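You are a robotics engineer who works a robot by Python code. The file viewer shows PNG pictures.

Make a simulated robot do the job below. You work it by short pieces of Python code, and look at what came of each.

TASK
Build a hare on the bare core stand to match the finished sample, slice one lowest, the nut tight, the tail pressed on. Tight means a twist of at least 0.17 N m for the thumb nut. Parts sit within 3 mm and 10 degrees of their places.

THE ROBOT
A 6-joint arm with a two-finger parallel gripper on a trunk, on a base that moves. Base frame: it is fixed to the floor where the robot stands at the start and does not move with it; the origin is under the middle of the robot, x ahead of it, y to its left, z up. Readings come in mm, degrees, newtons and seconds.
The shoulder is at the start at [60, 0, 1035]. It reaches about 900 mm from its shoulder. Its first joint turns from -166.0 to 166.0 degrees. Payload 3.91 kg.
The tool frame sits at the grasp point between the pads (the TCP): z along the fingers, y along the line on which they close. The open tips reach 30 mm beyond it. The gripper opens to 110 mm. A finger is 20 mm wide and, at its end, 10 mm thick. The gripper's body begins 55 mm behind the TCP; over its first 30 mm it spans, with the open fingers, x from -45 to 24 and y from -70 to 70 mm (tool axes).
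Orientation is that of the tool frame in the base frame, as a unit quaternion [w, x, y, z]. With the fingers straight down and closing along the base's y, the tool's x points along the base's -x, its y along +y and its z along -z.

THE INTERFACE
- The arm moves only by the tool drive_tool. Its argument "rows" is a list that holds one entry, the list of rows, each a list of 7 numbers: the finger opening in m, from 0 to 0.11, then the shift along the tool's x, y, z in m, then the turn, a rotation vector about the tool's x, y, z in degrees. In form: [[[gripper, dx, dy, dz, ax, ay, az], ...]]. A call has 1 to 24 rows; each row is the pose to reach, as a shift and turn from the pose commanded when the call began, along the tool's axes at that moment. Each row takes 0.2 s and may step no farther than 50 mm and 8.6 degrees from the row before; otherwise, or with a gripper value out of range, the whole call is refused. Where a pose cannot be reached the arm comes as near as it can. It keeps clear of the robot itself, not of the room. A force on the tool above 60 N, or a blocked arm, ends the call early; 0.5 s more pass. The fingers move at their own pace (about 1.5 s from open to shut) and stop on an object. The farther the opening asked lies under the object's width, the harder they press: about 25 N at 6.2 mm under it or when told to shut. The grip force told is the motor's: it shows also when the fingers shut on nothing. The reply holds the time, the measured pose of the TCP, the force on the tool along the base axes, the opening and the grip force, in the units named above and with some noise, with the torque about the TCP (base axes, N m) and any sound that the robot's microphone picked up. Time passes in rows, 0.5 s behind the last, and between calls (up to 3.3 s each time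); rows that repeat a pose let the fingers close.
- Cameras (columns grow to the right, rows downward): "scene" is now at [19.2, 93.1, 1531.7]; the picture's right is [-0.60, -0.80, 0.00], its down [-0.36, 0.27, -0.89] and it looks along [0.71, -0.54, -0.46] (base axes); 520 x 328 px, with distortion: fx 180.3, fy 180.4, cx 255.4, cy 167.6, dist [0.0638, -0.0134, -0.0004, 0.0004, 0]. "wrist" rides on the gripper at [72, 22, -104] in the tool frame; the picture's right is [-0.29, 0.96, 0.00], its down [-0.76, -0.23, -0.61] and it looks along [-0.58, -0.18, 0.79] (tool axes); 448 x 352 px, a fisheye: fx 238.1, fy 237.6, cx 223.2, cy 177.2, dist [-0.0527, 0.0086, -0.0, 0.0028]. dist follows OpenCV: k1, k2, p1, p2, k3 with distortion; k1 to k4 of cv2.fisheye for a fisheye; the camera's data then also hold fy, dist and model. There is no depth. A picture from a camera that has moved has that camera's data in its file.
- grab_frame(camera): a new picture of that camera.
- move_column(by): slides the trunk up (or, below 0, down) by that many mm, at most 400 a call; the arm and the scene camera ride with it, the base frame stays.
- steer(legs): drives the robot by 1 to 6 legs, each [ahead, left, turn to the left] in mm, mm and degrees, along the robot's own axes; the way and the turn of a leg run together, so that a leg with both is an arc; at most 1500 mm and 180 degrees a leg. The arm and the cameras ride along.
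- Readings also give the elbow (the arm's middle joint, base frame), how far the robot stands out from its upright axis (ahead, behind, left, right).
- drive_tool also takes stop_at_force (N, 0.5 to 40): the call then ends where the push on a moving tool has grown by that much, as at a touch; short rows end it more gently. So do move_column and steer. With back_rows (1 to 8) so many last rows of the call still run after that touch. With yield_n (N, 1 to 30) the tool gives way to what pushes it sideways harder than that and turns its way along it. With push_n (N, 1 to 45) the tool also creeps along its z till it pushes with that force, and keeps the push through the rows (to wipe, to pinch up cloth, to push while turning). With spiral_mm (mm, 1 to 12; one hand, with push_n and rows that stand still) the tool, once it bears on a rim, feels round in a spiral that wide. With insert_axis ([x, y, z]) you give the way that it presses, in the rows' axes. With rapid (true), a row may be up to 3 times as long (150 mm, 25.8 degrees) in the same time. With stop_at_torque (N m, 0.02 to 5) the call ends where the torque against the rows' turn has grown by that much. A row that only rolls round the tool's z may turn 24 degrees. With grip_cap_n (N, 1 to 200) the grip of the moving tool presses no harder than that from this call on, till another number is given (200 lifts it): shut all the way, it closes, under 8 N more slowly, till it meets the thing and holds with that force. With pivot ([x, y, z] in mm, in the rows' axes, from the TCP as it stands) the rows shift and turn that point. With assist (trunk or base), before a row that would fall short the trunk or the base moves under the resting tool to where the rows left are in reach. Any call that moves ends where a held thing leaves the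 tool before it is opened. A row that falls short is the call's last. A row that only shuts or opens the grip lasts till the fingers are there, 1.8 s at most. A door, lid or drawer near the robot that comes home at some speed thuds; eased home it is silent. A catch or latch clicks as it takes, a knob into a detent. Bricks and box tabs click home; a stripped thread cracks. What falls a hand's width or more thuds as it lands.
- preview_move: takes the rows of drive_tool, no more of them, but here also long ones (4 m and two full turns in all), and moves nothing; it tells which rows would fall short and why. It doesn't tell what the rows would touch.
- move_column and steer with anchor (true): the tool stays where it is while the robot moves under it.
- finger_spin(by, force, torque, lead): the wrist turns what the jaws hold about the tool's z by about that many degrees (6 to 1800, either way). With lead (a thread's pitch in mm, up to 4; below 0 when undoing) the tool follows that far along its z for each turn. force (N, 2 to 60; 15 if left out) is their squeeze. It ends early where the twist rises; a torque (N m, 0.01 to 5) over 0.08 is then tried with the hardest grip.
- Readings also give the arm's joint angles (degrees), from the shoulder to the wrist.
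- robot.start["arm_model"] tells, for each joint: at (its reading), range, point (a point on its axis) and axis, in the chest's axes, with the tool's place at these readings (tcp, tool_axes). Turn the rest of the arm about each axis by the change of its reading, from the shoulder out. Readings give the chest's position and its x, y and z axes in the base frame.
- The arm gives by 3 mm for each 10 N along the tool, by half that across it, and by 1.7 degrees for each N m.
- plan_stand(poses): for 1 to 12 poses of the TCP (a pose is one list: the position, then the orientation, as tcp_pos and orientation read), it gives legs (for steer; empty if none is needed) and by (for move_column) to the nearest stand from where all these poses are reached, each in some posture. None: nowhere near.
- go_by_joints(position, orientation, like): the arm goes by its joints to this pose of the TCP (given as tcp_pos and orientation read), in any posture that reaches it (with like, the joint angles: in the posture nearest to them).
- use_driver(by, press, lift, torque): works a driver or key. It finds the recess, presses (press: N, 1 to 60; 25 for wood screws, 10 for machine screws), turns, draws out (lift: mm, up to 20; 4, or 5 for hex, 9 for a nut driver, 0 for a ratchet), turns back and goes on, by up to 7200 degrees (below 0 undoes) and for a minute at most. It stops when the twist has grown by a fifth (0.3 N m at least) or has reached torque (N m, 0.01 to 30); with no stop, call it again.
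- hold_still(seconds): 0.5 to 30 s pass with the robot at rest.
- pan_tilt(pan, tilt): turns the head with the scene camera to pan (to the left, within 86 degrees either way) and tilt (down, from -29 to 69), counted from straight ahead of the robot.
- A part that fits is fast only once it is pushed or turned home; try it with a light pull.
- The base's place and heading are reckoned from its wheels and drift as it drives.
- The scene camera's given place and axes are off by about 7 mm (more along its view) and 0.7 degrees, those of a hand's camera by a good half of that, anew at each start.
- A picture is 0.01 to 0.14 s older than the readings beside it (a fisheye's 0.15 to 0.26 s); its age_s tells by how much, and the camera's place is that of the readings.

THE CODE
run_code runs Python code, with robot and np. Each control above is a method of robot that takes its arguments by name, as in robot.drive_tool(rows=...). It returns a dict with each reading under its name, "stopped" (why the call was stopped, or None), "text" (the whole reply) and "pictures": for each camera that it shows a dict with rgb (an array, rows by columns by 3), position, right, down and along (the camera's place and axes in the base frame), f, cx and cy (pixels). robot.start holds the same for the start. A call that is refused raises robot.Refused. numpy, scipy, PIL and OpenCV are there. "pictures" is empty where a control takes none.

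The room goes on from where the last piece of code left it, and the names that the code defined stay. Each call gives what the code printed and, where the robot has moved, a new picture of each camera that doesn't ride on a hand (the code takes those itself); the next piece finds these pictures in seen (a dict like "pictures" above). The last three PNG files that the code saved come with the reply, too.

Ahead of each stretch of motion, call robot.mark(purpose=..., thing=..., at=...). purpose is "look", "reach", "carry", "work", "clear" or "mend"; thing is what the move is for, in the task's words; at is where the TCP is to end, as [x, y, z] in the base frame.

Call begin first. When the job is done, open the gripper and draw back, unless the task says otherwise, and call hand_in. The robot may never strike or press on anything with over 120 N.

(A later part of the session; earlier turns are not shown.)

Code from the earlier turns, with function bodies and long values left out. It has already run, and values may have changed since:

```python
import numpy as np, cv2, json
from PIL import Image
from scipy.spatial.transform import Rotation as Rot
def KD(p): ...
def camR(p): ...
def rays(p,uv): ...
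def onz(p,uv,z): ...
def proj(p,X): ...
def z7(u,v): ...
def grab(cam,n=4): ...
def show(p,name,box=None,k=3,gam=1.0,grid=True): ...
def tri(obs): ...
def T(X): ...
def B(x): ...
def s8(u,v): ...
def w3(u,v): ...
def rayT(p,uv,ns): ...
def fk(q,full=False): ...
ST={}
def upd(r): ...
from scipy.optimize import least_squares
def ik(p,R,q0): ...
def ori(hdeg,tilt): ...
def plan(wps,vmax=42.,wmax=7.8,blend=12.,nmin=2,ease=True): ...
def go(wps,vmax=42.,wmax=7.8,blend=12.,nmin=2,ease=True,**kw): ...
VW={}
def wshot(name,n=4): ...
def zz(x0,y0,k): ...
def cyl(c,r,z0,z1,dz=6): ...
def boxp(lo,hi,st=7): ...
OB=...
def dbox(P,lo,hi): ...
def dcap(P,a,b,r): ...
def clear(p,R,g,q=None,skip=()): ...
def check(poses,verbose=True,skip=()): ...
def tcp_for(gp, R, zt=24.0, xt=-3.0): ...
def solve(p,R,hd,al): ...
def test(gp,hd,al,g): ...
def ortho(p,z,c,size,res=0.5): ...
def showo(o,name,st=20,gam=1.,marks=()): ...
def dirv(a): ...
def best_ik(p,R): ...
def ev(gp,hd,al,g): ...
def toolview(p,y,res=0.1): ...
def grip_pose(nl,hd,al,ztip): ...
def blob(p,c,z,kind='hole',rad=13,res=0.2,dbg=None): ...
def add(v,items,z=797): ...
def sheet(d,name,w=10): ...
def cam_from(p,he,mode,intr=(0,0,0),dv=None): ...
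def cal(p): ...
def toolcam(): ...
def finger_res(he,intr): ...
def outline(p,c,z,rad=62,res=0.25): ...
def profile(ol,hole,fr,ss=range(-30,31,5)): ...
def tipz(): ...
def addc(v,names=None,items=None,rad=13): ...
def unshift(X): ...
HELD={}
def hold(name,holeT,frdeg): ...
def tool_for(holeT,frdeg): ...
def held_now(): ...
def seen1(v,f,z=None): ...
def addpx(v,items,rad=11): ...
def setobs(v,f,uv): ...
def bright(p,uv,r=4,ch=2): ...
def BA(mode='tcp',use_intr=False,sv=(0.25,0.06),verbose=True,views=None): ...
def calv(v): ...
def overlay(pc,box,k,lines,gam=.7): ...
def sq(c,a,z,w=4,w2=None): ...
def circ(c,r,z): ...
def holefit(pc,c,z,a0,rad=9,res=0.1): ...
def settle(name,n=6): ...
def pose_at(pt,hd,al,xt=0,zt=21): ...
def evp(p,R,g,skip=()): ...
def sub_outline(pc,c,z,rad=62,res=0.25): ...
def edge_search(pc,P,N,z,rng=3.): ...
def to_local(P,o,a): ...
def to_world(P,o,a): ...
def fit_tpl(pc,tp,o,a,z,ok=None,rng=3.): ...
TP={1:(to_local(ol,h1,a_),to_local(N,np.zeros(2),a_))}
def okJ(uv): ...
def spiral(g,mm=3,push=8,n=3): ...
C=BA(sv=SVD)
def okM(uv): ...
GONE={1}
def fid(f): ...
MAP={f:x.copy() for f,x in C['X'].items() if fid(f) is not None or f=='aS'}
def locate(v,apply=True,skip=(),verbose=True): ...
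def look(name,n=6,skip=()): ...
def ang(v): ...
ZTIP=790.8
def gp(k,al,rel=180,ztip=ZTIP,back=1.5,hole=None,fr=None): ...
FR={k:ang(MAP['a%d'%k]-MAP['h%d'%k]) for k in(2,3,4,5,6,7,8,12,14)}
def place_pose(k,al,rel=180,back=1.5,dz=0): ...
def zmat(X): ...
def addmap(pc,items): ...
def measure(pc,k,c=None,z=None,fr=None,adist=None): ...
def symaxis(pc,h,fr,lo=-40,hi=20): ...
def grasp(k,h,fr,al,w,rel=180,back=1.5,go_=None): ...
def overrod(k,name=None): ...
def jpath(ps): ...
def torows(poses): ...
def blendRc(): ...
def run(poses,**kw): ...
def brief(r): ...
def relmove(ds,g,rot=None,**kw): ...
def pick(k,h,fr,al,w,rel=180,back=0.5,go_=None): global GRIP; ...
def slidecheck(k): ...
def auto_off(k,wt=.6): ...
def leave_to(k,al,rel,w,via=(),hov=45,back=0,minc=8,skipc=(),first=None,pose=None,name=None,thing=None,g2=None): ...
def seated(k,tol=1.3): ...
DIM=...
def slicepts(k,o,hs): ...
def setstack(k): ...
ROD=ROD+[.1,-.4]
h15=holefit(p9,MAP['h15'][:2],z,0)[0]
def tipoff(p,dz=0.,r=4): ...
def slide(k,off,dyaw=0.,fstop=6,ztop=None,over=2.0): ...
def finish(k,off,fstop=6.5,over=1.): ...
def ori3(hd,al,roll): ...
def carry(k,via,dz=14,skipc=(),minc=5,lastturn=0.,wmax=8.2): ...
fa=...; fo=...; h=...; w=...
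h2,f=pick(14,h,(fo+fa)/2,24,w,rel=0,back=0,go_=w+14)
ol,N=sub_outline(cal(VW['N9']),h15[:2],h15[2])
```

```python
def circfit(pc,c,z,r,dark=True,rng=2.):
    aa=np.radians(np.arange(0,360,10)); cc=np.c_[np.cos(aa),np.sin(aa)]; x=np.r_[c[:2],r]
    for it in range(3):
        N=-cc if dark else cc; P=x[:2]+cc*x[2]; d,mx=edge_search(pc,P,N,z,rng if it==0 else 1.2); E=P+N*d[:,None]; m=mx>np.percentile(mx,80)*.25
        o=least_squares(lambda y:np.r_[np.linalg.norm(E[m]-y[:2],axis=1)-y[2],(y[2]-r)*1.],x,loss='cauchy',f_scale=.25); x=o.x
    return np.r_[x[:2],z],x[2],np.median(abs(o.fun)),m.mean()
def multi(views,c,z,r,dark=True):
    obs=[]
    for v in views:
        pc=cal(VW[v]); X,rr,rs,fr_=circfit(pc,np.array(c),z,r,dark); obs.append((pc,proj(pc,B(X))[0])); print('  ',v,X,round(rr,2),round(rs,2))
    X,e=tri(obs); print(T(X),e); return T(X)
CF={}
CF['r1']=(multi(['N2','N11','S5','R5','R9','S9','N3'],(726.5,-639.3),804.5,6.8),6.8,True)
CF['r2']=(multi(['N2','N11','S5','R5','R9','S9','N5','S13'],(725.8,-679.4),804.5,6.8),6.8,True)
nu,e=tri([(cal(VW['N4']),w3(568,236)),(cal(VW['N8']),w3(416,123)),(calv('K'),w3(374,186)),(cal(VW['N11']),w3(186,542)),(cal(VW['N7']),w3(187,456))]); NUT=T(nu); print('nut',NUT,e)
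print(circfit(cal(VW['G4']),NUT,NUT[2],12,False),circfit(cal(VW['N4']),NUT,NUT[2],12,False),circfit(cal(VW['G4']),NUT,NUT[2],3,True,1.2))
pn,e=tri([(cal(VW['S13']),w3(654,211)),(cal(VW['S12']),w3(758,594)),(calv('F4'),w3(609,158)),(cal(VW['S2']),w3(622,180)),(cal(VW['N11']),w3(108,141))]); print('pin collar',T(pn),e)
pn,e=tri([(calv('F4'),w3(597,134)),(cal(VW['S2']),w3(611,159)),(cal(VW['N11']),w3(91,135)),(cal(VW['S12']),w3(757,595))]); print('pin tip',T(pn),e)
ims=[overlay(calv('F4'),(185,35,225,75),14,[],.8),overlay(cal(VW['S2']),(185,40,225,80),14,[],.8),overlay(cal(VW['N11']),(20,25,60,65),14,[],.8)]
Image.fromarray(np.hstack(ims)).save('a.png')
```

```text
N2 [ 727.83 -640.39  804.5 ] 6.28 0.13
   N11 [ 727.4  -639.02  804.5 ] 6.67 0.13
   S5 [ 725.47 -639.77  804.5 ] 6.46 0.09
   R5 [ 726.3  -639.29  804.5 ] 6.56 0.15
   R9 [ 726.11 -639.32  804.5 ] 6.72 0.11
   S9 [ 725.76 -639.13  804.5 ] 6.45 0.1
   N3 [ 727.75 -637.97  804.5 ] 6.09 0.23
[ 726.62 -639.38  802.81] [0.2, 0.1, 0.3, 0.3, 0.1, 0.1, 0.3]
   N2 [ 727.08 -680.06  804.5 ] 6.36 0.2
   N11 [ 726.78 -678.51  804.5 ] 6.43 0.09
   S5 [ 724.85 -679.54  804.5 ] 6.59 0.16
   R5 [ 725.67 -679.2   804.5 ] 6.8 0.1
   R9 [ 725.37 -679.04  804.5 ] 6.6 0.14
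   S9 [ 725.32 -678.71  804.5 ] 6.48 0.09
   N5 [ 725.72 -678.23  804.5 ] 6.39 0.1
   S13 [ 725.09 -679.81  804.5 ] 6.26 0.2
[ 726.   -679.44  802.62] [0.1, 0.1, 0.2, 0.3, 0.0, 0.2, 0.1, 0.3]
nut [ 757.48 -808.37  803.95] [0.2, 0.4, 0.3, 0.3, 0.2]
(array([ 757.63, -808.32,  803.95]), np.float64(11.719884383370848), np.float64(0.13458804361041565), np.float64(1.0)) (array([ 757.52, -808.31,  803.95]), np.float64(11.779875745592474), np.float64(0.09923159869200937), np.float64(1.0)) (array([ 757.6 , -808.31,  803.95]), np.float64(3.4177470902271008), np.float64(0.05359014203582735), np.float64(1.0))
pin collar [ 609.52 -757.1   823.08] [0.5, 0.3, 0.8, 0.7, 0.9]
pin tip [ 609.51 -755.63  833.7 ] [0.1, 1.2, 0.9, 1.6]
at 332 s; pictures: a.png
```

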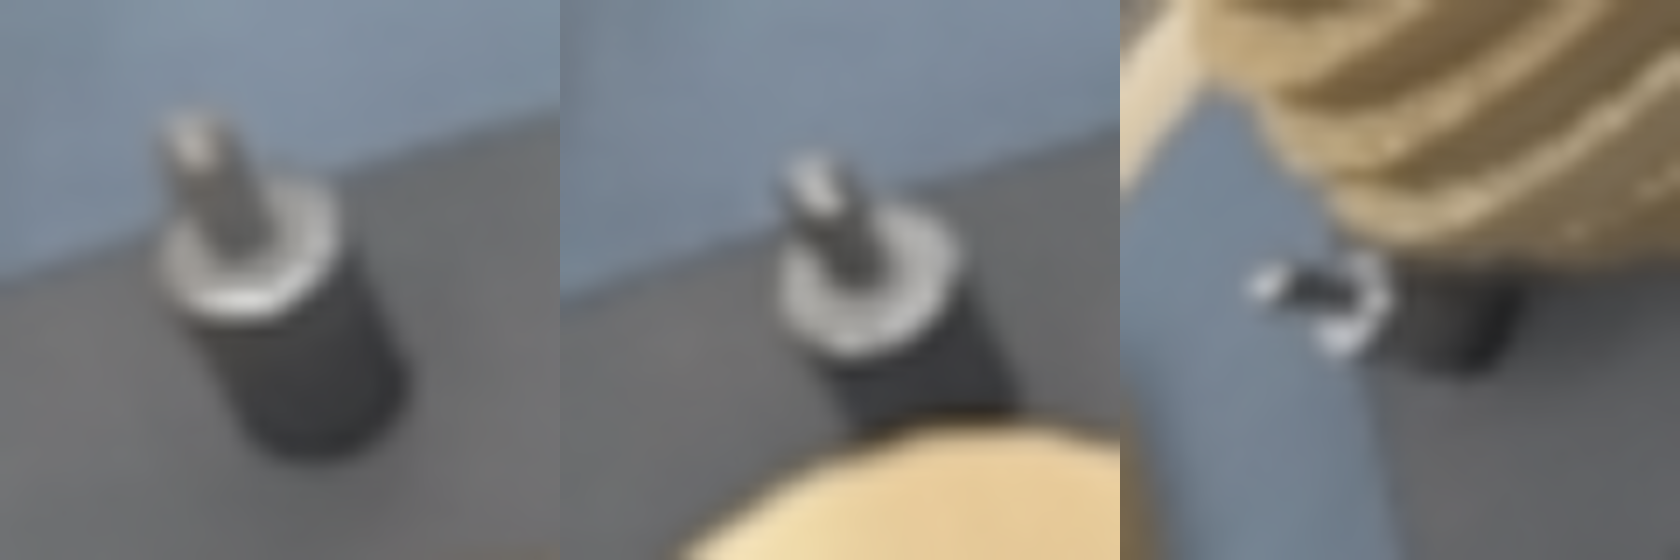

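```python
CF={'r1':(np.array([726.62,-639.38,802.7]),6.55,True),'r2':(np.array([726.0,-679.44,802.7]),6.55,True),'nut':(np.array([757.55,-808.33,803.95]),3.4,True),'col':(np.array([609.7,-756.8,823.1]),5.5,False)}
def locate(v,apply=True,skip=(),verbose=True):
    p=VW[v]; pc=cal(p); F=[];U=[];S=[];XX=[]
    def vis(X):
        uv=proj(pc,B(X))[0]
        if not(8<uv[0]<440 and 8<uv[1]<346) or np.hypot(uv[0]-223,uv[1]-177)>245: return False
        return not(uv[1]>238-(uv[0]-70)*.2-8 and 50<uv[0]<420)
    def ringcol(X,r):
        ring=proj(pc,B([X+dirv(a)*r for a in range(0,360,20)])).astype(np.float32)
        return cv2.remap(p['rgb'].astype(np.float32),ring[None,:,0],ring[None,:,1],cv2.INTER_LINEAR)[0]
    for f,X in MAP.items():
        if fid(f) in GONE or fid(f) in skip or not vis(X): continue
        o=blob(pc,X[:2],X[2],'red' if f[0]=='a' else 'hole',rad=11,res=.25)
        if o is None or not np.isfinite(o[0]).all() or np.linalg.norm(o[0][:2]-X[:2])>3.5: continue
        col=ringcol(o[0],7.5 if f[0]=='h' else 4.5)
        if f!='aS' and ((col[:,0]-col[:,2])>25).mean()<.85: continue
        if f[0]=='h' and not 55<o[2]<130: continue
        if f[0]=='a' and not 8<o[2]<90: continue
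        F.append(f);U.append(o[1]);S.append(.15 if f[0]=='h' else .35); XX.append(X)
    for f,(X,r,dark) in CF.items():
        if f in skip or not vis(X): continue
        Y,rr,rs,fr_=circfit(pc,X,X[2],r,dark,2.2 if r>4 else 1.6)
        col=ringcol(Y,r+2.5) if dark else ringcol(Y,r-1.6)
        good=((col[:,0]-col[:,2])>30).mean()>.9 if dark else (col[:,2]>140).mean()>.8
        if not good or abs(rr-r)>.7 or rs>.3 or fr_<.8 or np.linalg.norm(Y-X)>3.5: continue
        F.append(f);U.append(proj(pc,B(Y))[0]);S.append(.2); XX.append(X)
    dv=np.zeros(6); rms=0; sd=np.array([.8]*3)
    if F:
        X=B(np.array(XX)); U=np.array(U); S=np.array(S)[:,None]
        fn=lambda d:np.r_[((proj(cam_from(p,C['he'],'tcp',C['intr'],d),X)-U)/S).ravel(),d[:3]/.8,d[3:]/.08]
        o=least_squares(fn,dv,loss='cauchy',f_scale=2.5,x_scale=[1,1,1,.1,.1,.1]); dv=o.x; rms=np.sqrt(((o.fun[:-6].reshape(-1,2)*S)**2).mean()); sd=np.sqrt(np.diag(np.linalg.inv(o.jac.T@o.jac)))[:3]
    Q=Rot.from_rotvec(dv[3:],degrees=True).as_matrix(); o=pc['position']
    p['tcp_raw'],p['Rt_raw']=p['tcp'].copy(),p['Rt'].copy()
    p['tcp']=o+dv[:3]+Q@(p['tcp']-o); p['Rt']=Q@p['Rt']
    if verbose: print('locate',v,F,'rms %.2f'%rms,'shift',T(p['tcp']-p['tcp_raw']),'sd',sd)
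    if apply: ST['p'],ST['R']=p['tcp'].copy(),p['Rt'].copy()
    return cal(p)
for v in('R14','S14','S12'): locate(v,apply=(v=='S14'))
print(held_now())
DIM[15]=(-36,20,40); TP[15]=(to_local(ol,h15,FR[15]),to_local(N,np.zeros(2),FR[15]))
pc=leave_to(15,0,180,40,first=(0,-6,48),via=[(B([560,-765,1005]),ori(120,15)),(B([550,-835,935]),ori(168,2))],skipc=('stack',),back=1.5)
if pc is not None: x,E,rs=fit_tpl(pc,TP[15],h15,FR[15],h15[2]); print(x,rs,holefit(pc,x[:2],h15[2],FR[15]))
```

```text
locate R14 ['r1', 'r2'] rms 0.04 shift [ 0.61 -0.27  0.2 ] sd [0.49 0.45 0.77]
locate S14 ['r1', 'r2', 'col'] rms 0.07 shift [ 1.3  -0.46  0.06] sd [0.44 0.4  0.47]
locate S12 ['r1', 'r2'] rms 0.05 shift [0.39 0.23 0.11] sd [0.42 0.42 0.73]
(array([ 611.63, -685.53,  947.46]), array([89.28,  0.08, -0.06]))
rows 34 ok True q end [ 25.07  27.12 121.38   0.05  31.5  -26.19] max step [0.8  2.94 1.33 1.82 3.69 3.98] clear {'rod': (19, 'fing'), 'sample': (41, 'body'), 'stack': (3, 'fing')}
18 [[612, -693, 971], [612, -693, 972], [612, -695, 987], [609, -702, 1016], [598, -717, 1014], [586, -732, 1011], [574, -747, 1008], [562, -762, 1005], [559, -774, 996], [557, -784, 986], [556, -795, 975], [554, -805, 965], [553, -816, 954], [551, -826, 944], [552, -836, 930], [563, -842, 900], [567, -844, 877], [567, -844, 866]]
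t 336.0 T [ 567.81 -843.94  865.3 ] F [ 1.15 -0.23 -0.2 ] M [ 0.01 -0.01 -0.05] open 55.1 grip 0.1 stop  []
   dR [ 0.25  0.05 -0.04]
locate N15 ['a15', 'h15'] rms 0.29 shift [0.14 0.27 0.04] sd [0.39 0.27 0.74]
[ 568.78 -844.46  358.56    0.06] 0.14597614764467673 (array([ 568.88, -844.57,  799.99]), np.float64(358.3594608912787), np.float64(8.343775546432472))
at 336 s; pictures: scene, a.png
```

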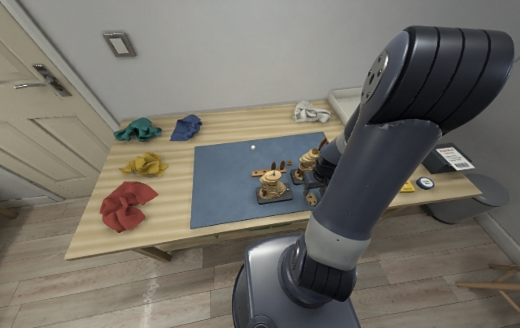

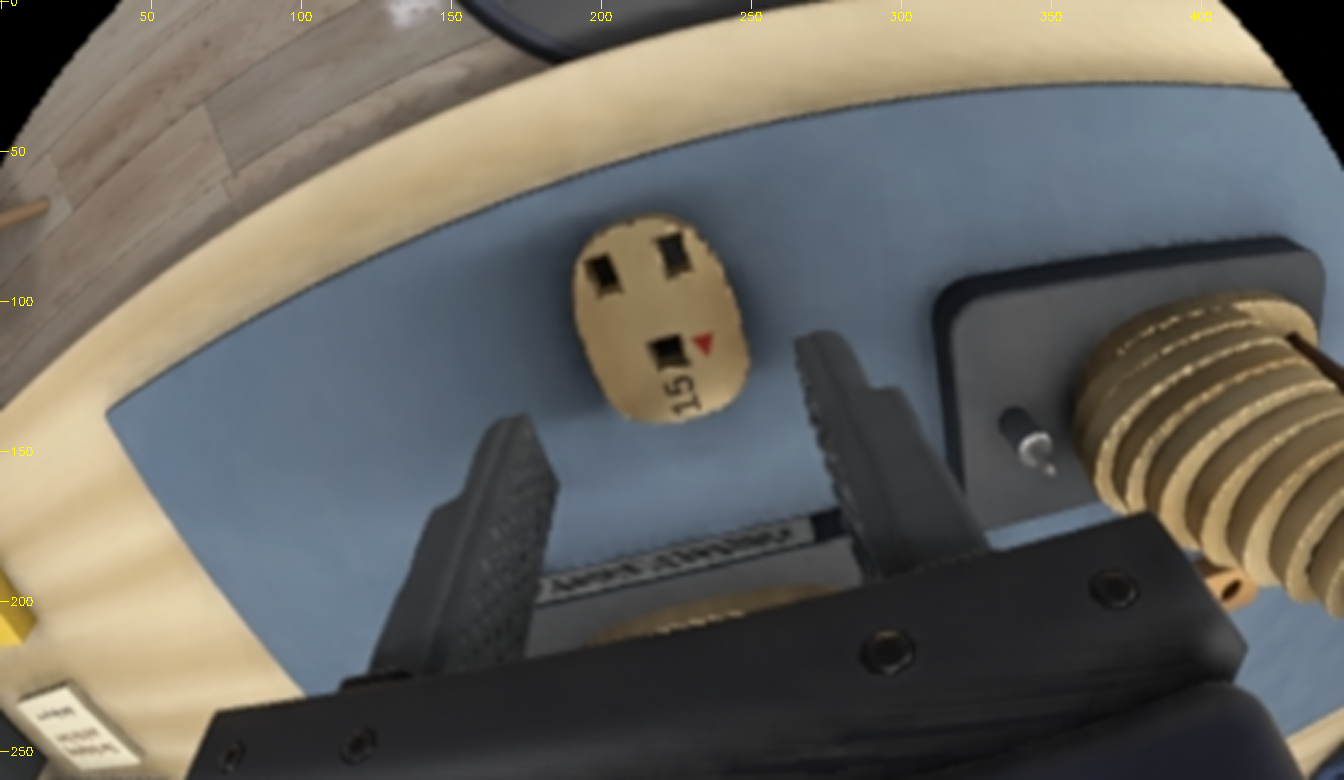

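```python
print(x,h15,FR[15],MAP.get('h15'),ST['g'],T(ST['p']),ST['q'])
print(sorted(VW.keys()))
print({k:v for k,v in CF.items()}, GONE, list(MAP.keys()))
pc=cal(VW['N15'])
show(VW['N15'],'a.png',(0,0,448,352),2.5)
o=ortho(pc,800,(568.8,-844.5),(90,90),.12); showo(o,'b.png',10)
sc=robot.grab_frame(camera='scene'); show(sc['pictures']['scene'],'c.png',None,2)
```

```text
[ 568.78 -844.46  358.56    0.06] [ 568.67 -844.4   799.99] 359.39156206259725 [ 568.75 -844.25  799.99] 55.1 [ 567.95 -843.68  865.54] [ 25.   27.  121.4   0.6  31.8 -26.6]
['A', 'B', 'C', 'D', 'E', 'Eo', 'F', 'F2', 'F3', 'F4', 'G1', 'G10', 'G11', 'G12', 'G13', 'G14', 'G2', 'G3', 'G4', 'G5', 'G6', 'G7', 'G8', 'G9', 'H', 'I', 'J', 'J2', 'J3', 'K', 'L', 'M', 'M2', 'N10', 'N11', 'N12', 'N13', 'N14', 'N15', 'N2', 'N3', 'N4', 'N5', 'N6', 'N7', 'N8', 'N9', 'R10', 'R11', 'R12', 'R13', 'R14', 'R2', 'R3', 'R4', 'R5', 'R6', 'R7', 'R8', 'R9', 'S10', 'S11', 'S12', 'S13', 'S14', 'S2', 'S3', 'S4', 'S5', 'S6', 'S7', 'S8', 'S9', 'W1']
{'r1': (array([ 726.62, -639.38,  802.7 ]), 6.55, True), 'r2': (array([ 726.  , -679.44,  802.7 ]), 6.55, True), 'nut': (array([ 757.55, -808.33,  803.95]), 3.4, True), 'col': (array([ 609.7, -756.8,  823.1]), 5.5, False)} {1, 2, 3, 4, 5, 6, 7, 8, 9, 10, 11, 12, 13, 14} ['a1', 'a10', 'a12', 'a14', 'a15', 'a2', 'a3', 'a4', 'a5', 'a6', 'a7', 'a8', 'aS', 'h1', 'h10', 'h12', 'h14', 'h15', 'h2', 'h3', 'h4', 'h5', 'h6', 'h7', 'h8', 'h9', 'h11', 'a11', 'h13', 'a13', 'a9']
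at 336 s; pictures: a.png, b.png, c.png
```

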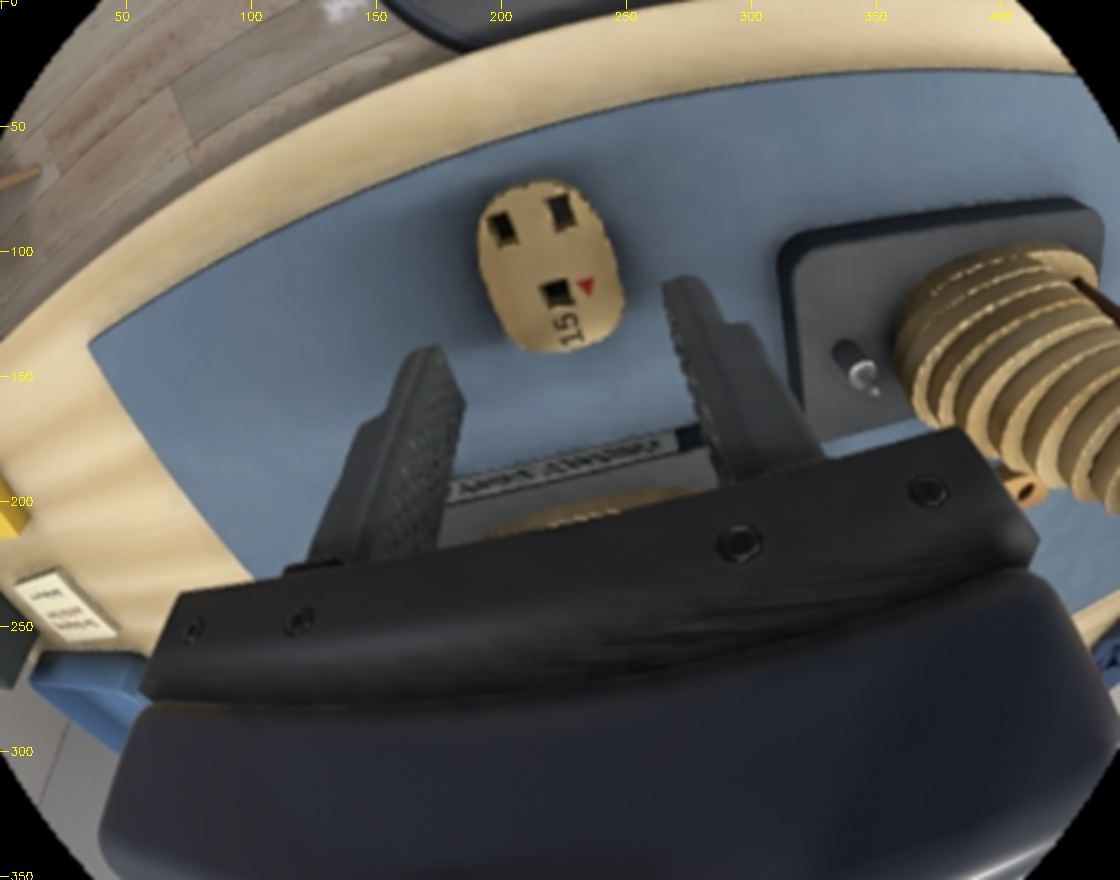

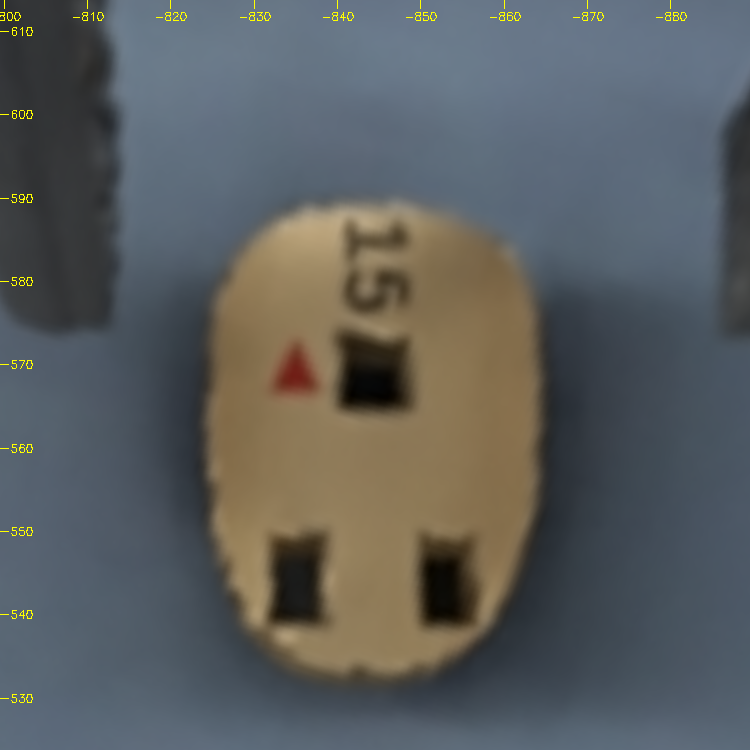

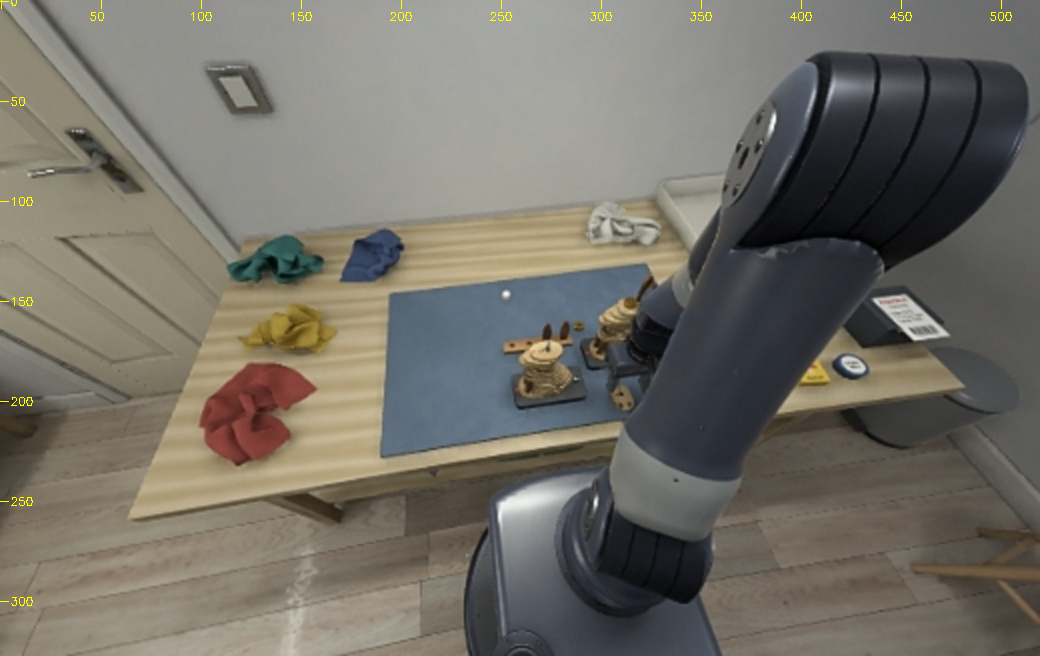

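```python
pg,Rg=gp(15,0,180,ztip=ZTIP+1.5,back=3.,hole=np.array([568.75,-844.45,800.]),fr=358.9)
ps=plan([(pg+[0,0,12],Rg,54),(pg,Rg,54)],vmax=15,blend=3)+[(pg,Rg,30)]*2
ok=check(ps); print(T(pg),ST['mn'])
if ok and min(v[0] for k,v in ST['mn'].items() if k!='table')>=8:
    robot.mark(purpose='reach',thing='slice 15',at=pg.tolist())
    run(ps); GRIP=30
    pc=look('G15',skip=(15,))
    xg,E,rs=fit_tpl(pc,TP[15],np.array([568.75,-844.45]),358.9,800.)
    hf=holefit(pc,xg[:2],800.,xg[2]); print(xg,rs,hf,tipz())
    show(VW['G15'],'a.png',(120,40,340,230),4)
    showo(ortho(pc,800,(568.8,-844.5),(90,90),.12),'b.png',10,marks=[np.c_[to_world(TP[15][0],xg,xg[2])]])
```

```text
rows 7 ok True q end [ 25.2   35.45 122.04   0.05  22.51 -25.84] max step [0.07 2.4  0.31 0.19 2.67 0.31] clear {'sample': (36, 'wrist'), 'stack': (39, 'body')}
[ 565.75 -844.39  822.3 ] {'rod': (80, 'body'), 'sample': (36, 'wrist'), 'rack': (109, 'body'), 'table': (76, 'body'), 'trays': (282, 'body'), 'wall': (581, 'wrist'), 'stack': (39, 'body')}
t 338.4 T [ 564.34 -845.22  821.5 ] F [ 0.17 -0.1   0.1 ] M [-0.01 -0.04  0.02] open 39.2 grip 21.0 stop  ['mean force: [0.06, 0.5, -0.1]']
   dR [ 0.36  0.01 -0.13]
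locate G15 [] rms 0.00 shift [0. 0. 0.] sd [0.8 0.8 0.8]
[ 567.09 -845.84  355.88    0.23] 0.12794451722735306 (array([ 567.56, -845.44,  800.  ]), np.float64(360.21363943462757), np.float64(9.37095998237284)) 791.4731631170474
at 339 s; pictures: scene, a.png, b.png
```

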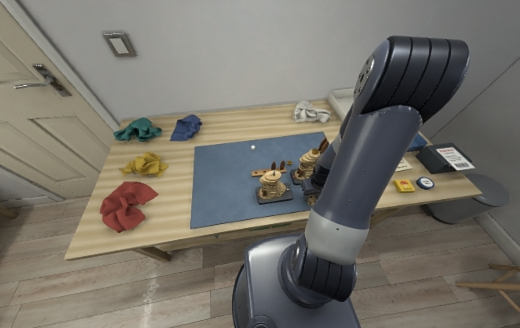

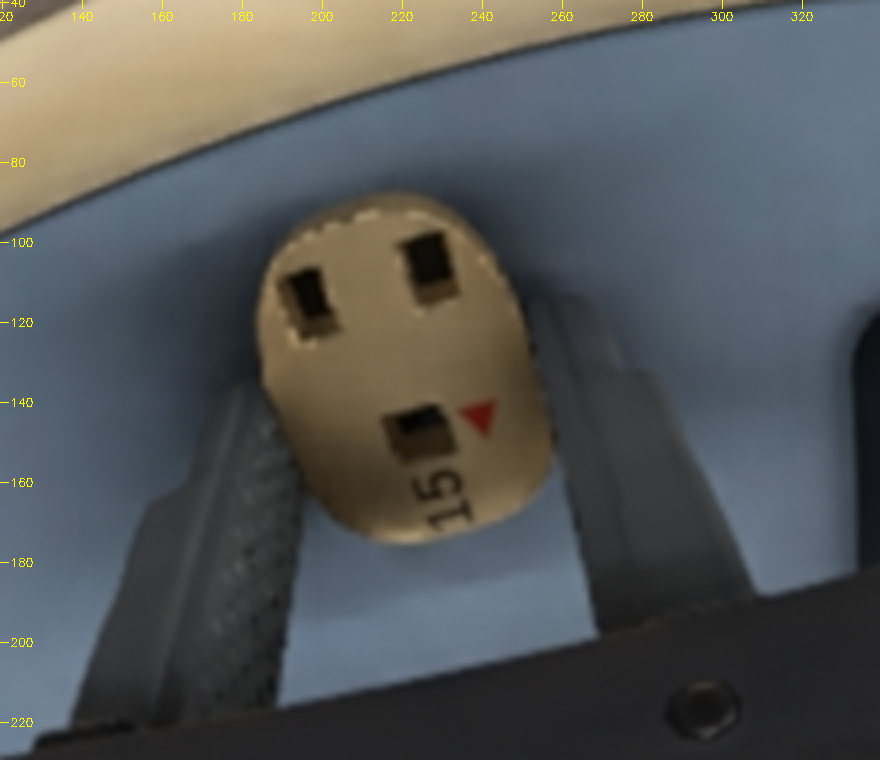

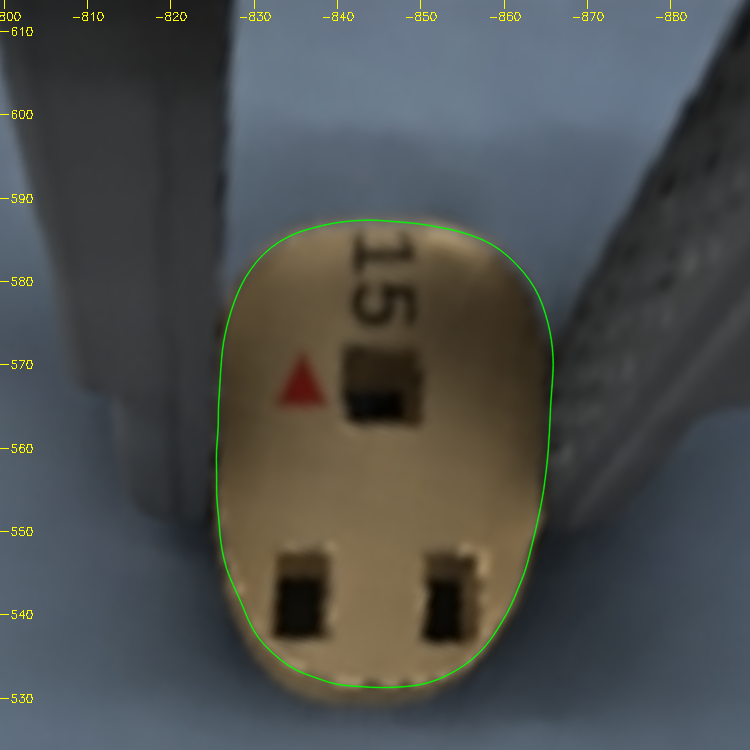

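```python
GONE.add(15); hold(15,np.array([567.55,-845.45,800.]),358.6); print(HELD['p'])
pc=carry(15,[([566,-842,850],358.6),([562,-805,945],18),([590,-725,1003],68)],skipc=('stack',))
print(ST['mn'])
```

```text
[-3.23 -0.3  21.6 ]
rows 15 ok True q end [ -6.54   8.36 110.26   0.03  61.72 -84.53] max step [2.89 7.73 1.43 0.17 7.95 5.04] clear {'rod': (12, 'fing'), 'sample': (35, 'body'), 'stack': (29, 'fing')}
[[567, -844, 818], [566, -839, 856], [564, -825, 893], [563, -811, 930], [565, -798, 950], [569, -785, 959], [573, -773, 968], [578, -761, 977], [582, -749, 986], [586, -736, 995], [591, -724, 1002], [598, -710, 1001], [606, -695, 999], [610, -687, 994], [611, -685, 986]]
t 342.5 T [ 611.86 -687.27 1008.3 ] F [ 0.02  0.22 -0.4 ] M [ 0.   -0.05  0.02] open 39.2 grip 21.5 stop  []
   dR [-0.05 -0.01  0.21]
locate R15 ['aS', 'r1', 'r2'] rms 0.17 shift [-0.53  0.55  0.6 ] sd [0.48 0.49 0.7 ]
held [ 611.43 -683.46  987.8 ] [89.44  0.01 -0.02] blob [-0.23  1.76  0.  ] rod-held [-0.41 -1.97] F [ 0.48  0.12 -0.21]
{'rod': (12, 'fing'), 'sample': (35, 'body'), 'rack': (112, 'body'), 'table': (93, 'body'), 'trays': (284, 'body'), 'wall': (523, 'body'), 'stack': (29, 'fing')}
at 343 s; pictures: scene, b.png
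```

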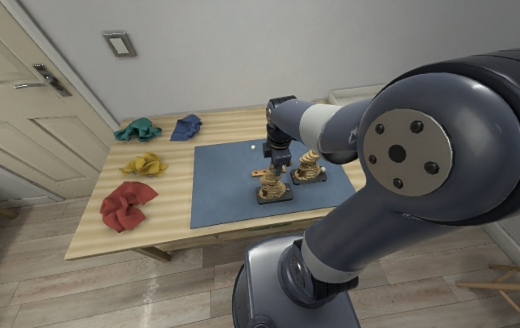

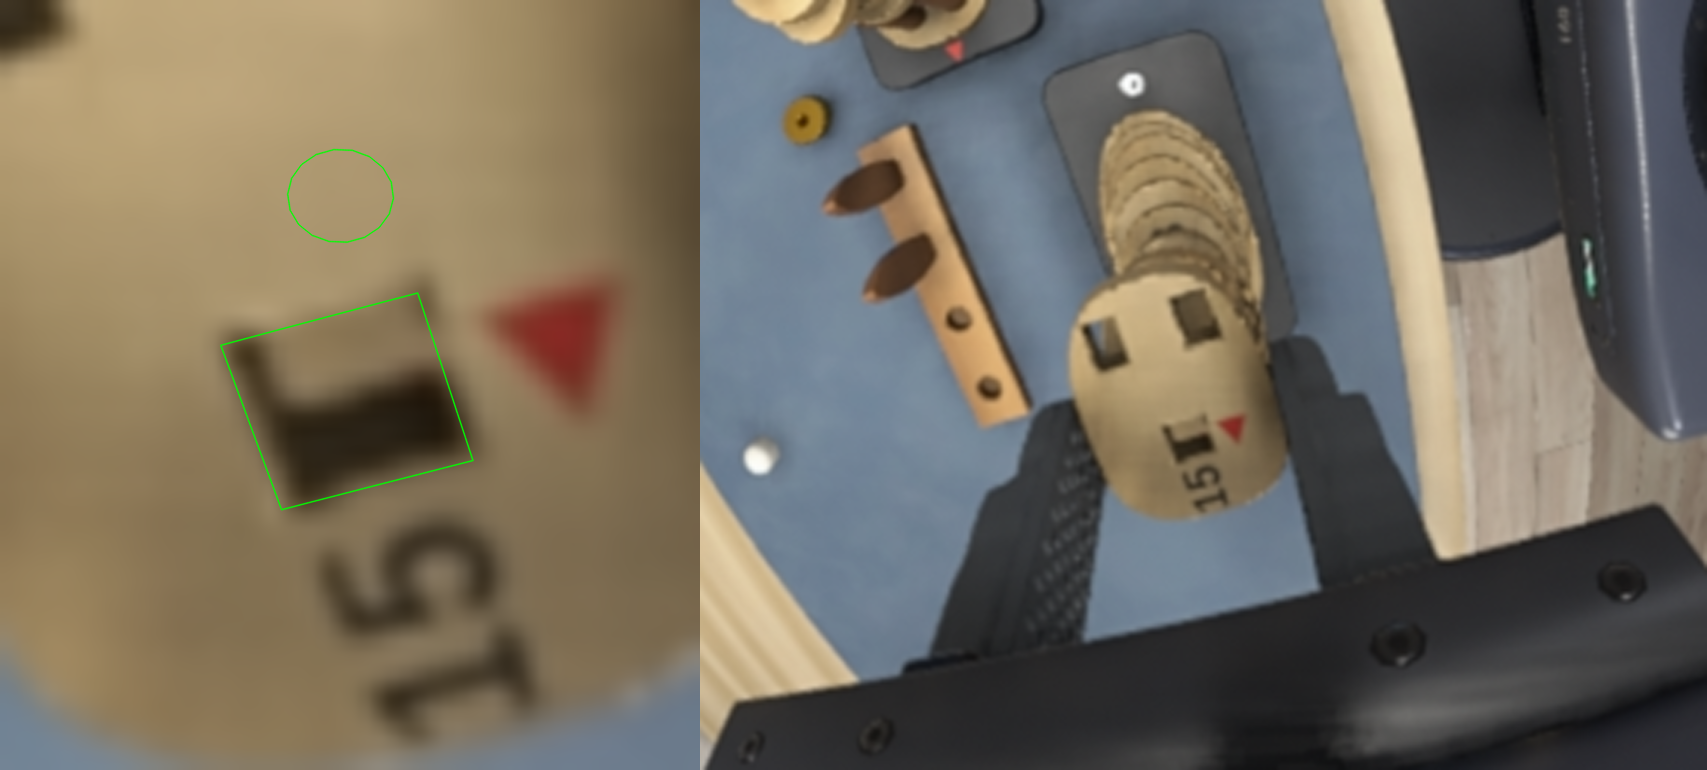

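```python
h,e=held_now(); off=(ROD-h[:2])*0.95; print(off)
r=slide(15,off,dyaw=-0.2,fstop=6,over=1.5); print(seated(15))
```

```text
[-0.39 -1.87]
t 346.0 T [ 610.69 -687.85  978.2 ] F [0.48 1.35 3.1 ] M [ 0.02 -0.01  0.01] open 39.2 grip 21.4 stop  []
   dR [-0.14 -0.06 -0.18]
locate S15 ['aS', 'r1', 'r2', 'nut'] rms 0.15 shift [-0.65  0.02  1.27] sd [0.44 0.45 0.63]
top [ 610.29 -684.66  957.86] wanted 958.2 [88.82 -0.05 -0.13] F [0.53 1.05 2.91] rows [ 0.1  4.   5.7  7.7 11.  20.3 22.3 24.3 26.2 27.6 28.6 29.6 30.6]
True
at 347 s; pictures: scene, a.png
```

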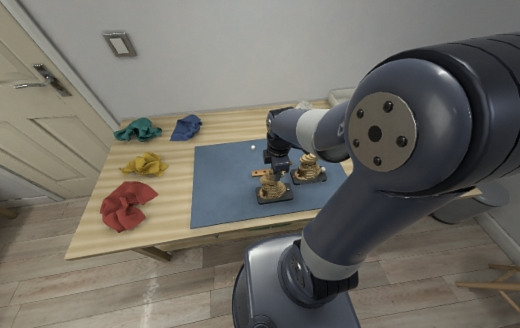

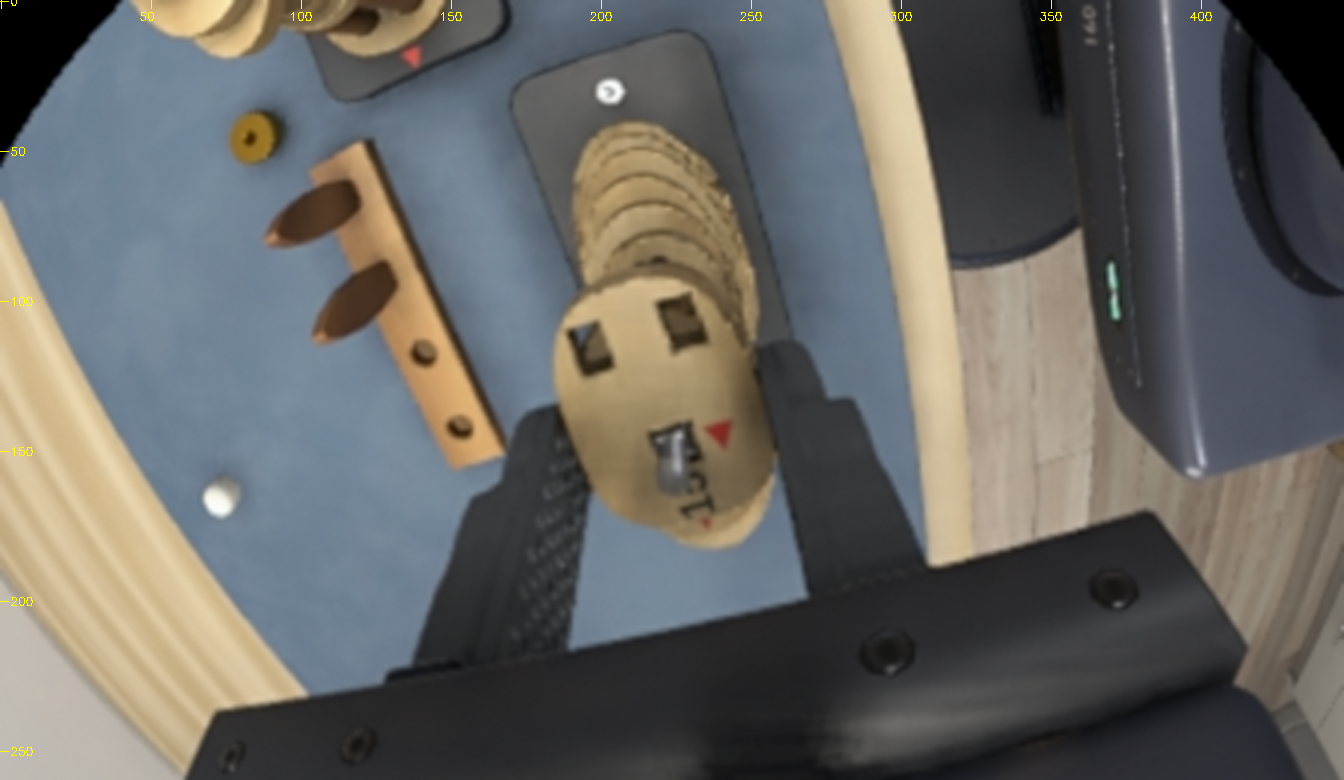

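```python
pc=cal(VW['S15'])
show(VW['S15'],'a.png',(170,80,270,190),9,.8)
show(VW['S15'],'b.png',(60,25,180,165),7,.7)
o=ortho(cal(VW['S14']),947.8,ROD,(110,110),.14); showo(o,'c.png',10)
```

```text
at 347 s; pictures: a.png, b.png, c.png
```

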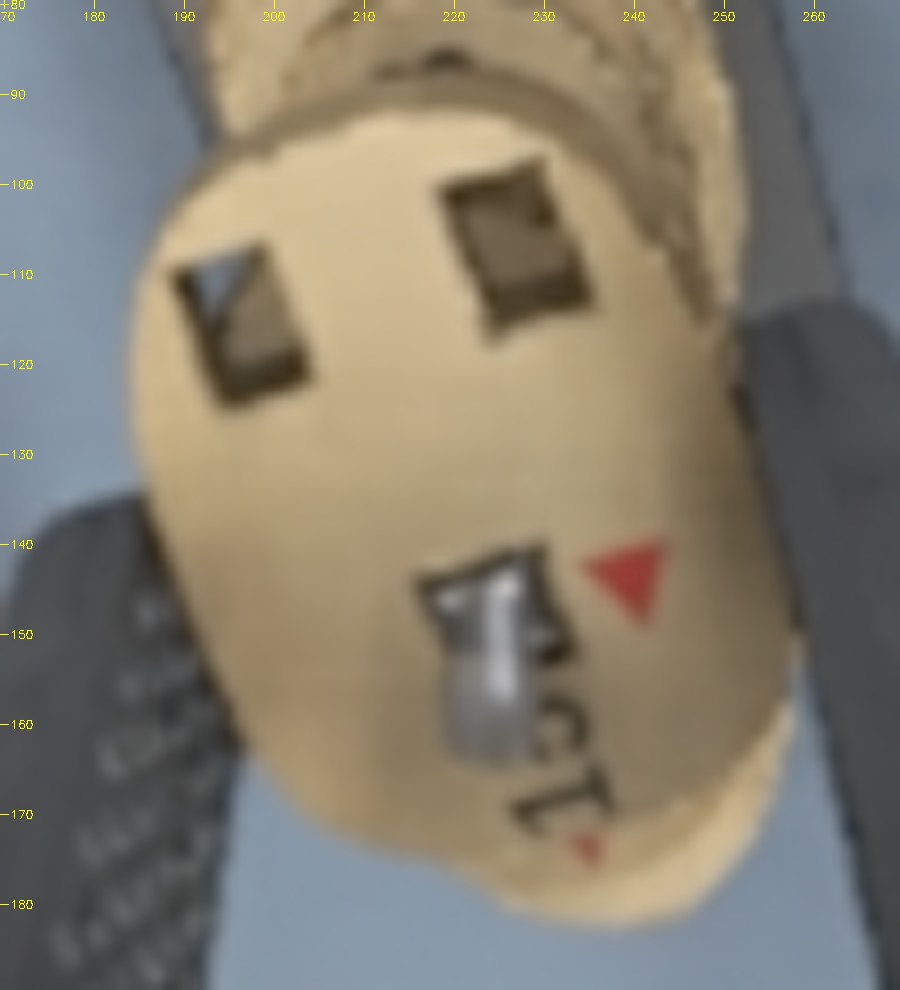

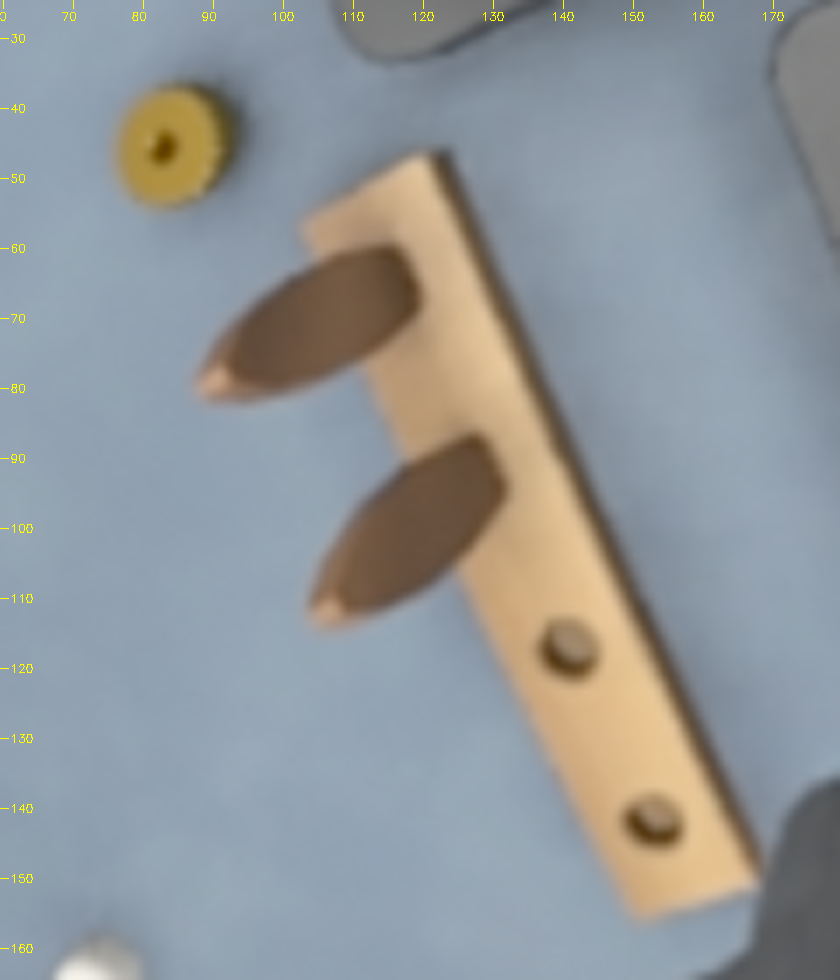

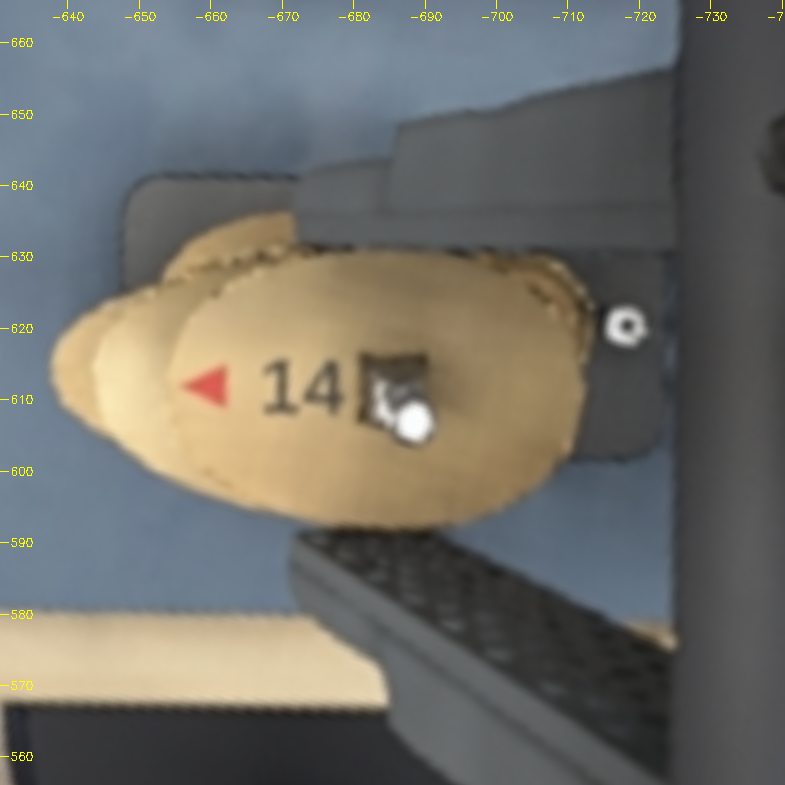

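```python
setstack(15) if 15 in TP else None
print(NUT, {k:(np.round(v.min(0)),np.round(v.max(0)),len(v)) for k,v in OB.items()})
for hd in list(range(60,330,15)):
    R=ori(hd,0); p=B([757.55,-808.33,ZTIP+1.5+30]); print(hd,evp(p,R,36))
```

```text
[ 757.48 -808.37  803.95] {'rod': (array([ 607., -689.,  809.]), array([ 615., -681.,  973.]), 172), 'sample': (array([ 636., -948.,  790.]), array([ 712., -798., 1035.]), 3560), 'rack': (array([ 708., -779.,  790.]), array([ 741., -619.,  880.]), 565), 'table': (array([  478., -1400.,   790.]), array([1200.,  100.,  801.]), 5624), 'trays': (array([  550., -1400.,   787.]), array([1200.,    0.,  870.]), 5780), 'wall': (array([ 1210., -1400.,   787.]), array([1211.,  100., 1300.]), 2562), 'stack': (array([ 582., -744.,  809.]), array([ 641., -632.,  959.]), 1980)}
60 (array([ 10.,  49.,  89.,   0.,  42., 108.]), {'sample': (-9, 'body'), 'rack': (-3, 'body')})
75 (array([10., 49., 89.,  0., 42., 93.]), {'sample': (-11, 'body'), 'rack': (2, 'body')})
90 (array([10., 49., 89.,  0., 42., 78.]), {'sample': (-11, 'body'), 'rack': (12, 'body')})
105 (array([10., 49., 89.,  0., 42., 63.]), {'sample': (-7, 'body'), 'rack': (18, 'body')})
120 (array([10., 49., 89.,  0., 42., 48.]), {'sample': (-7, 'body'), 'rack': (22, 'body')})
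135 (array([10., 49., 89.,  0., 42., 33.]), {'sample': (-3, 'body'), 'rack': (22, 'body')})
150 (array([10., 49., 89.,  0., 42., 18.]), {'sample': (3, 'body'), 'rack': (19, 'body')})
165 (array([10., 49., 89.,  0., 42.,  3.]), {'sample': (20, 'body'), 'rack': (13, 'body')})
180 (array([ 10.,  49.,  89.,   0.,  42., -12.]), {'sample': (1, 'cam'), 'rack': (5, 'body')})
195 (array([ 10.,  49.,  89.,   0.,  42., -27.]), {'sample': (-13, 'cam'), 'rack': (-3, 'body')})
210 (array([ 10.,  49.,  89.,   0.,  42., -42.]), {'sample': (-18, 'cam'), 'rack': (-3, 'body')})
225 (array([ 10.,  49.,  89.,   0.,  42., -57.]), {'sample': (-10, 'cam'), 'rack': (-3, 'body')})
240 (array([ 10.,  49.,  89.,   0.,  42., -72.]), {'sample': (-18, 'cam'), 'rack': (-3, 'body')})
255 (array([ 10.,  49.,  89.,   0.,  42., -87.]), {'sample': (-4, 'body'), 'rack': (-3, 'body')})
270 (array([  10.,   49.,   89.,    0.,   42., -102.]), {'sample': (-8, 'body'), 'rack': (-3, 'body')})
285 (array([  10.,   49.,   89.,    0.,   42., -117.]), {'sample': (-7, 'body'), 'rack': (-3, 'body')})
300 (array([  10.,   49.,   89.,    0.,   42., -132.]), {'sample': (-9, 'body'), 'rack': (1, 'body')})
315 (array([  10.,   49.,   89.,    0.,   42., -147.]), {'sample': (-11, 'body'), 'rack': (1, 'body')})
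at 347 s; pictures: none, as the robot has not moved
```

```python
def pcv(v):
    try:
        return calv(v) if v in ('A','B','C','D','E') else cal(VW[v])
    except Exception as e: return cal(VW[v])
def visuv(pc,X):
    uv=proj(pc,B(X))[0]
    if not(8<uv[0]<440 and 8<uv[1]<346) or np.hypot(uv[0]-223,uv[1]-177)>255: return None
    if (uv[1]>238-(uv[0]-70)*.2-3 and 50<uv[0]<420): return None
    return uv
L=[]
for v in VW:
    if 'tcp' not in VW[v]: continue
    pc=pcv(v); a=visuv(pc,np.array([725,-740,878.])); b=visuv(pc,np.array([725,-740,803.]))
    if a is not None and b is not None:
        cp=T(pc['position']); L.append((round(np.linalg.norm(cp-[725,-740,840])),v,cp.round().tolist(),a.round().tolist(),b.round().tolist()))
for l in sorted(L): print(l)
```

```text
(156, 'L', [706.0, -676.0, 981.0], [135.0, 54.0], [180.0, 78.0])
(159, 'G2', [847.0, -732.0, 941.0], [47.0, 74.0], [120.0, 111.0])
(183, 'I', [708.0, -627.0, 983.0], [61.0, 96.0], [121.0, 101.0])
(184, 'K', [702.0, -677.0, 1011.0], [156.0, 69.0], [188.0, 86.0])
(188, 'N2', [844.0, -734.0, 986.0], [97.0, 97.0], [149.0, 124.0])
(188, 'S4', [632.0, -682.0, 993.0], [421.0, 191.0], [372.0, 169.0])
(201, 'F4', [591.0, -645.0, 956.0], [32.0, 104.0], [95.0, 130.0])
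(206, 'S2', [589.0, -654.0, 969.0], [40.0, 113.0], [100.0, 133.0])
(206, 'S3', [590.0, -676.0, 982.0], [41.0, 121.0], [101.0, 129.0])
(212, 'H', [706.0, -627.0, 1018.0], [92.0, 101.0], [137.0, 104.0])
(214, 'N11', [798.0, -602.0, 986.0], [28.0, 130.0], [86.0, 122.0])
(239, 'S9', [633.0, -617.0, 1023.0], [371.0, 154.0], [337.0, 116.0])
(242, 'S10', [631.0, -674.0, 1053.0], [377.0, 172.0], [346.0, 157.0])
(249, 'N5', [700.0, -542.0, 990.0], [18.0, 194.0], [69.0, 177.0])
(259, 'S12', [631.0, -672.0, 1072.0], [368.0, 169.0], [340.0, 155.0])
(265, 'S11', [591.0, -693.0, 1064.0], [97.0, 118.0], [133.0, 116.0])
(276, 'S14', [632.0, -673.0, 1091.0], [359.0, 164.0], [335.0, 153.0])
(279, 'S15', [589.0, -755.0, 1083.0], [95.0, 97.0], [122.0, 78.0])
(283, 'S13', [588.0, -693.0, 1083.0], [108.0, 119.0], [140.0, 117.0])
(299, 'F3', [591.0, -645.0, 1090.0], [128.0, 144.0], [158.0, 156.0])
(304, 'R15', [591.0, -754.0, 1113.0], [108.0, 85.0], [131.0, 70.0])
(309, 'R4', [631.0, -683.0, 1129.0], [348.0, 160.0], [329.0, 153.0])
(310, 'R12', [633.0, -673.0, 1129.0], [344.0, 158.0], [325.0, 148.0])
(310, 'R5', [631.0, -681.0, 1130.0], [348.0, 162.0], [329.0, 154.0])
(310, 'R6', [631.0, -681.0, 1129.0], [348.0, 161.0], [328.0, 154.0])
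(310, 'R8', [632.0, -680.0, 1130.0], [348.0, 163.0], [329.0, 155.0])
(311, 'R7', [632.0, -681.0, 1131.0], [346.0, 162.0], [327.0, 155.0])
(312, 'R10', [632.0, -675.0, 1130.0], [344.0, 156.0], [325.0, 147.0])
(312, 'R14', [631.0, -675.0, 1130.0], [346.0, 156.0], [326.0, 147.0])
(313, 'R9', [631.0, -617.0, 1112.0], [334.0, 112.0], [312.0, 91.0])
(318, 'F2', [591.0, -643.0, 1112.0], [138.0, 148.0], [165.0, 159.0])
(322, 'R13', [589.0, -695.0, 1129.0], [129.0, 118.0], [154.0, 117.0])
(324, 'R11', [587.0, -696.0, 1130.0], [128.0, 118.0], [152.0, 117.0])
(326, 'R3', [590.0, -675.0, 1129.0], [137.0, 134.0], [162.0, 138.0])
(328, 'R2', [590.0, -652.0, 1126.0], [143.0, 148.0], [168.0, 157.0])
(329, 'F', [591.0, -642.0, 1124.0], [143.0, 148.0], [168.0, 159.0])
(368, 'E', [592.0, -574.0, 1141.0], [134.0, 122.0], [158.0, 136.0])
(368, 'Eo', [591.0, -575.0, 1141.0], [134.0, 122.0], [158.0, 136.0])
(406, 'A', [542.0, -797.0, 1197.0], [294.0, 132.0], [284.0, 114.0])
at 347 s; pictures: none, as the robot has not moved
```

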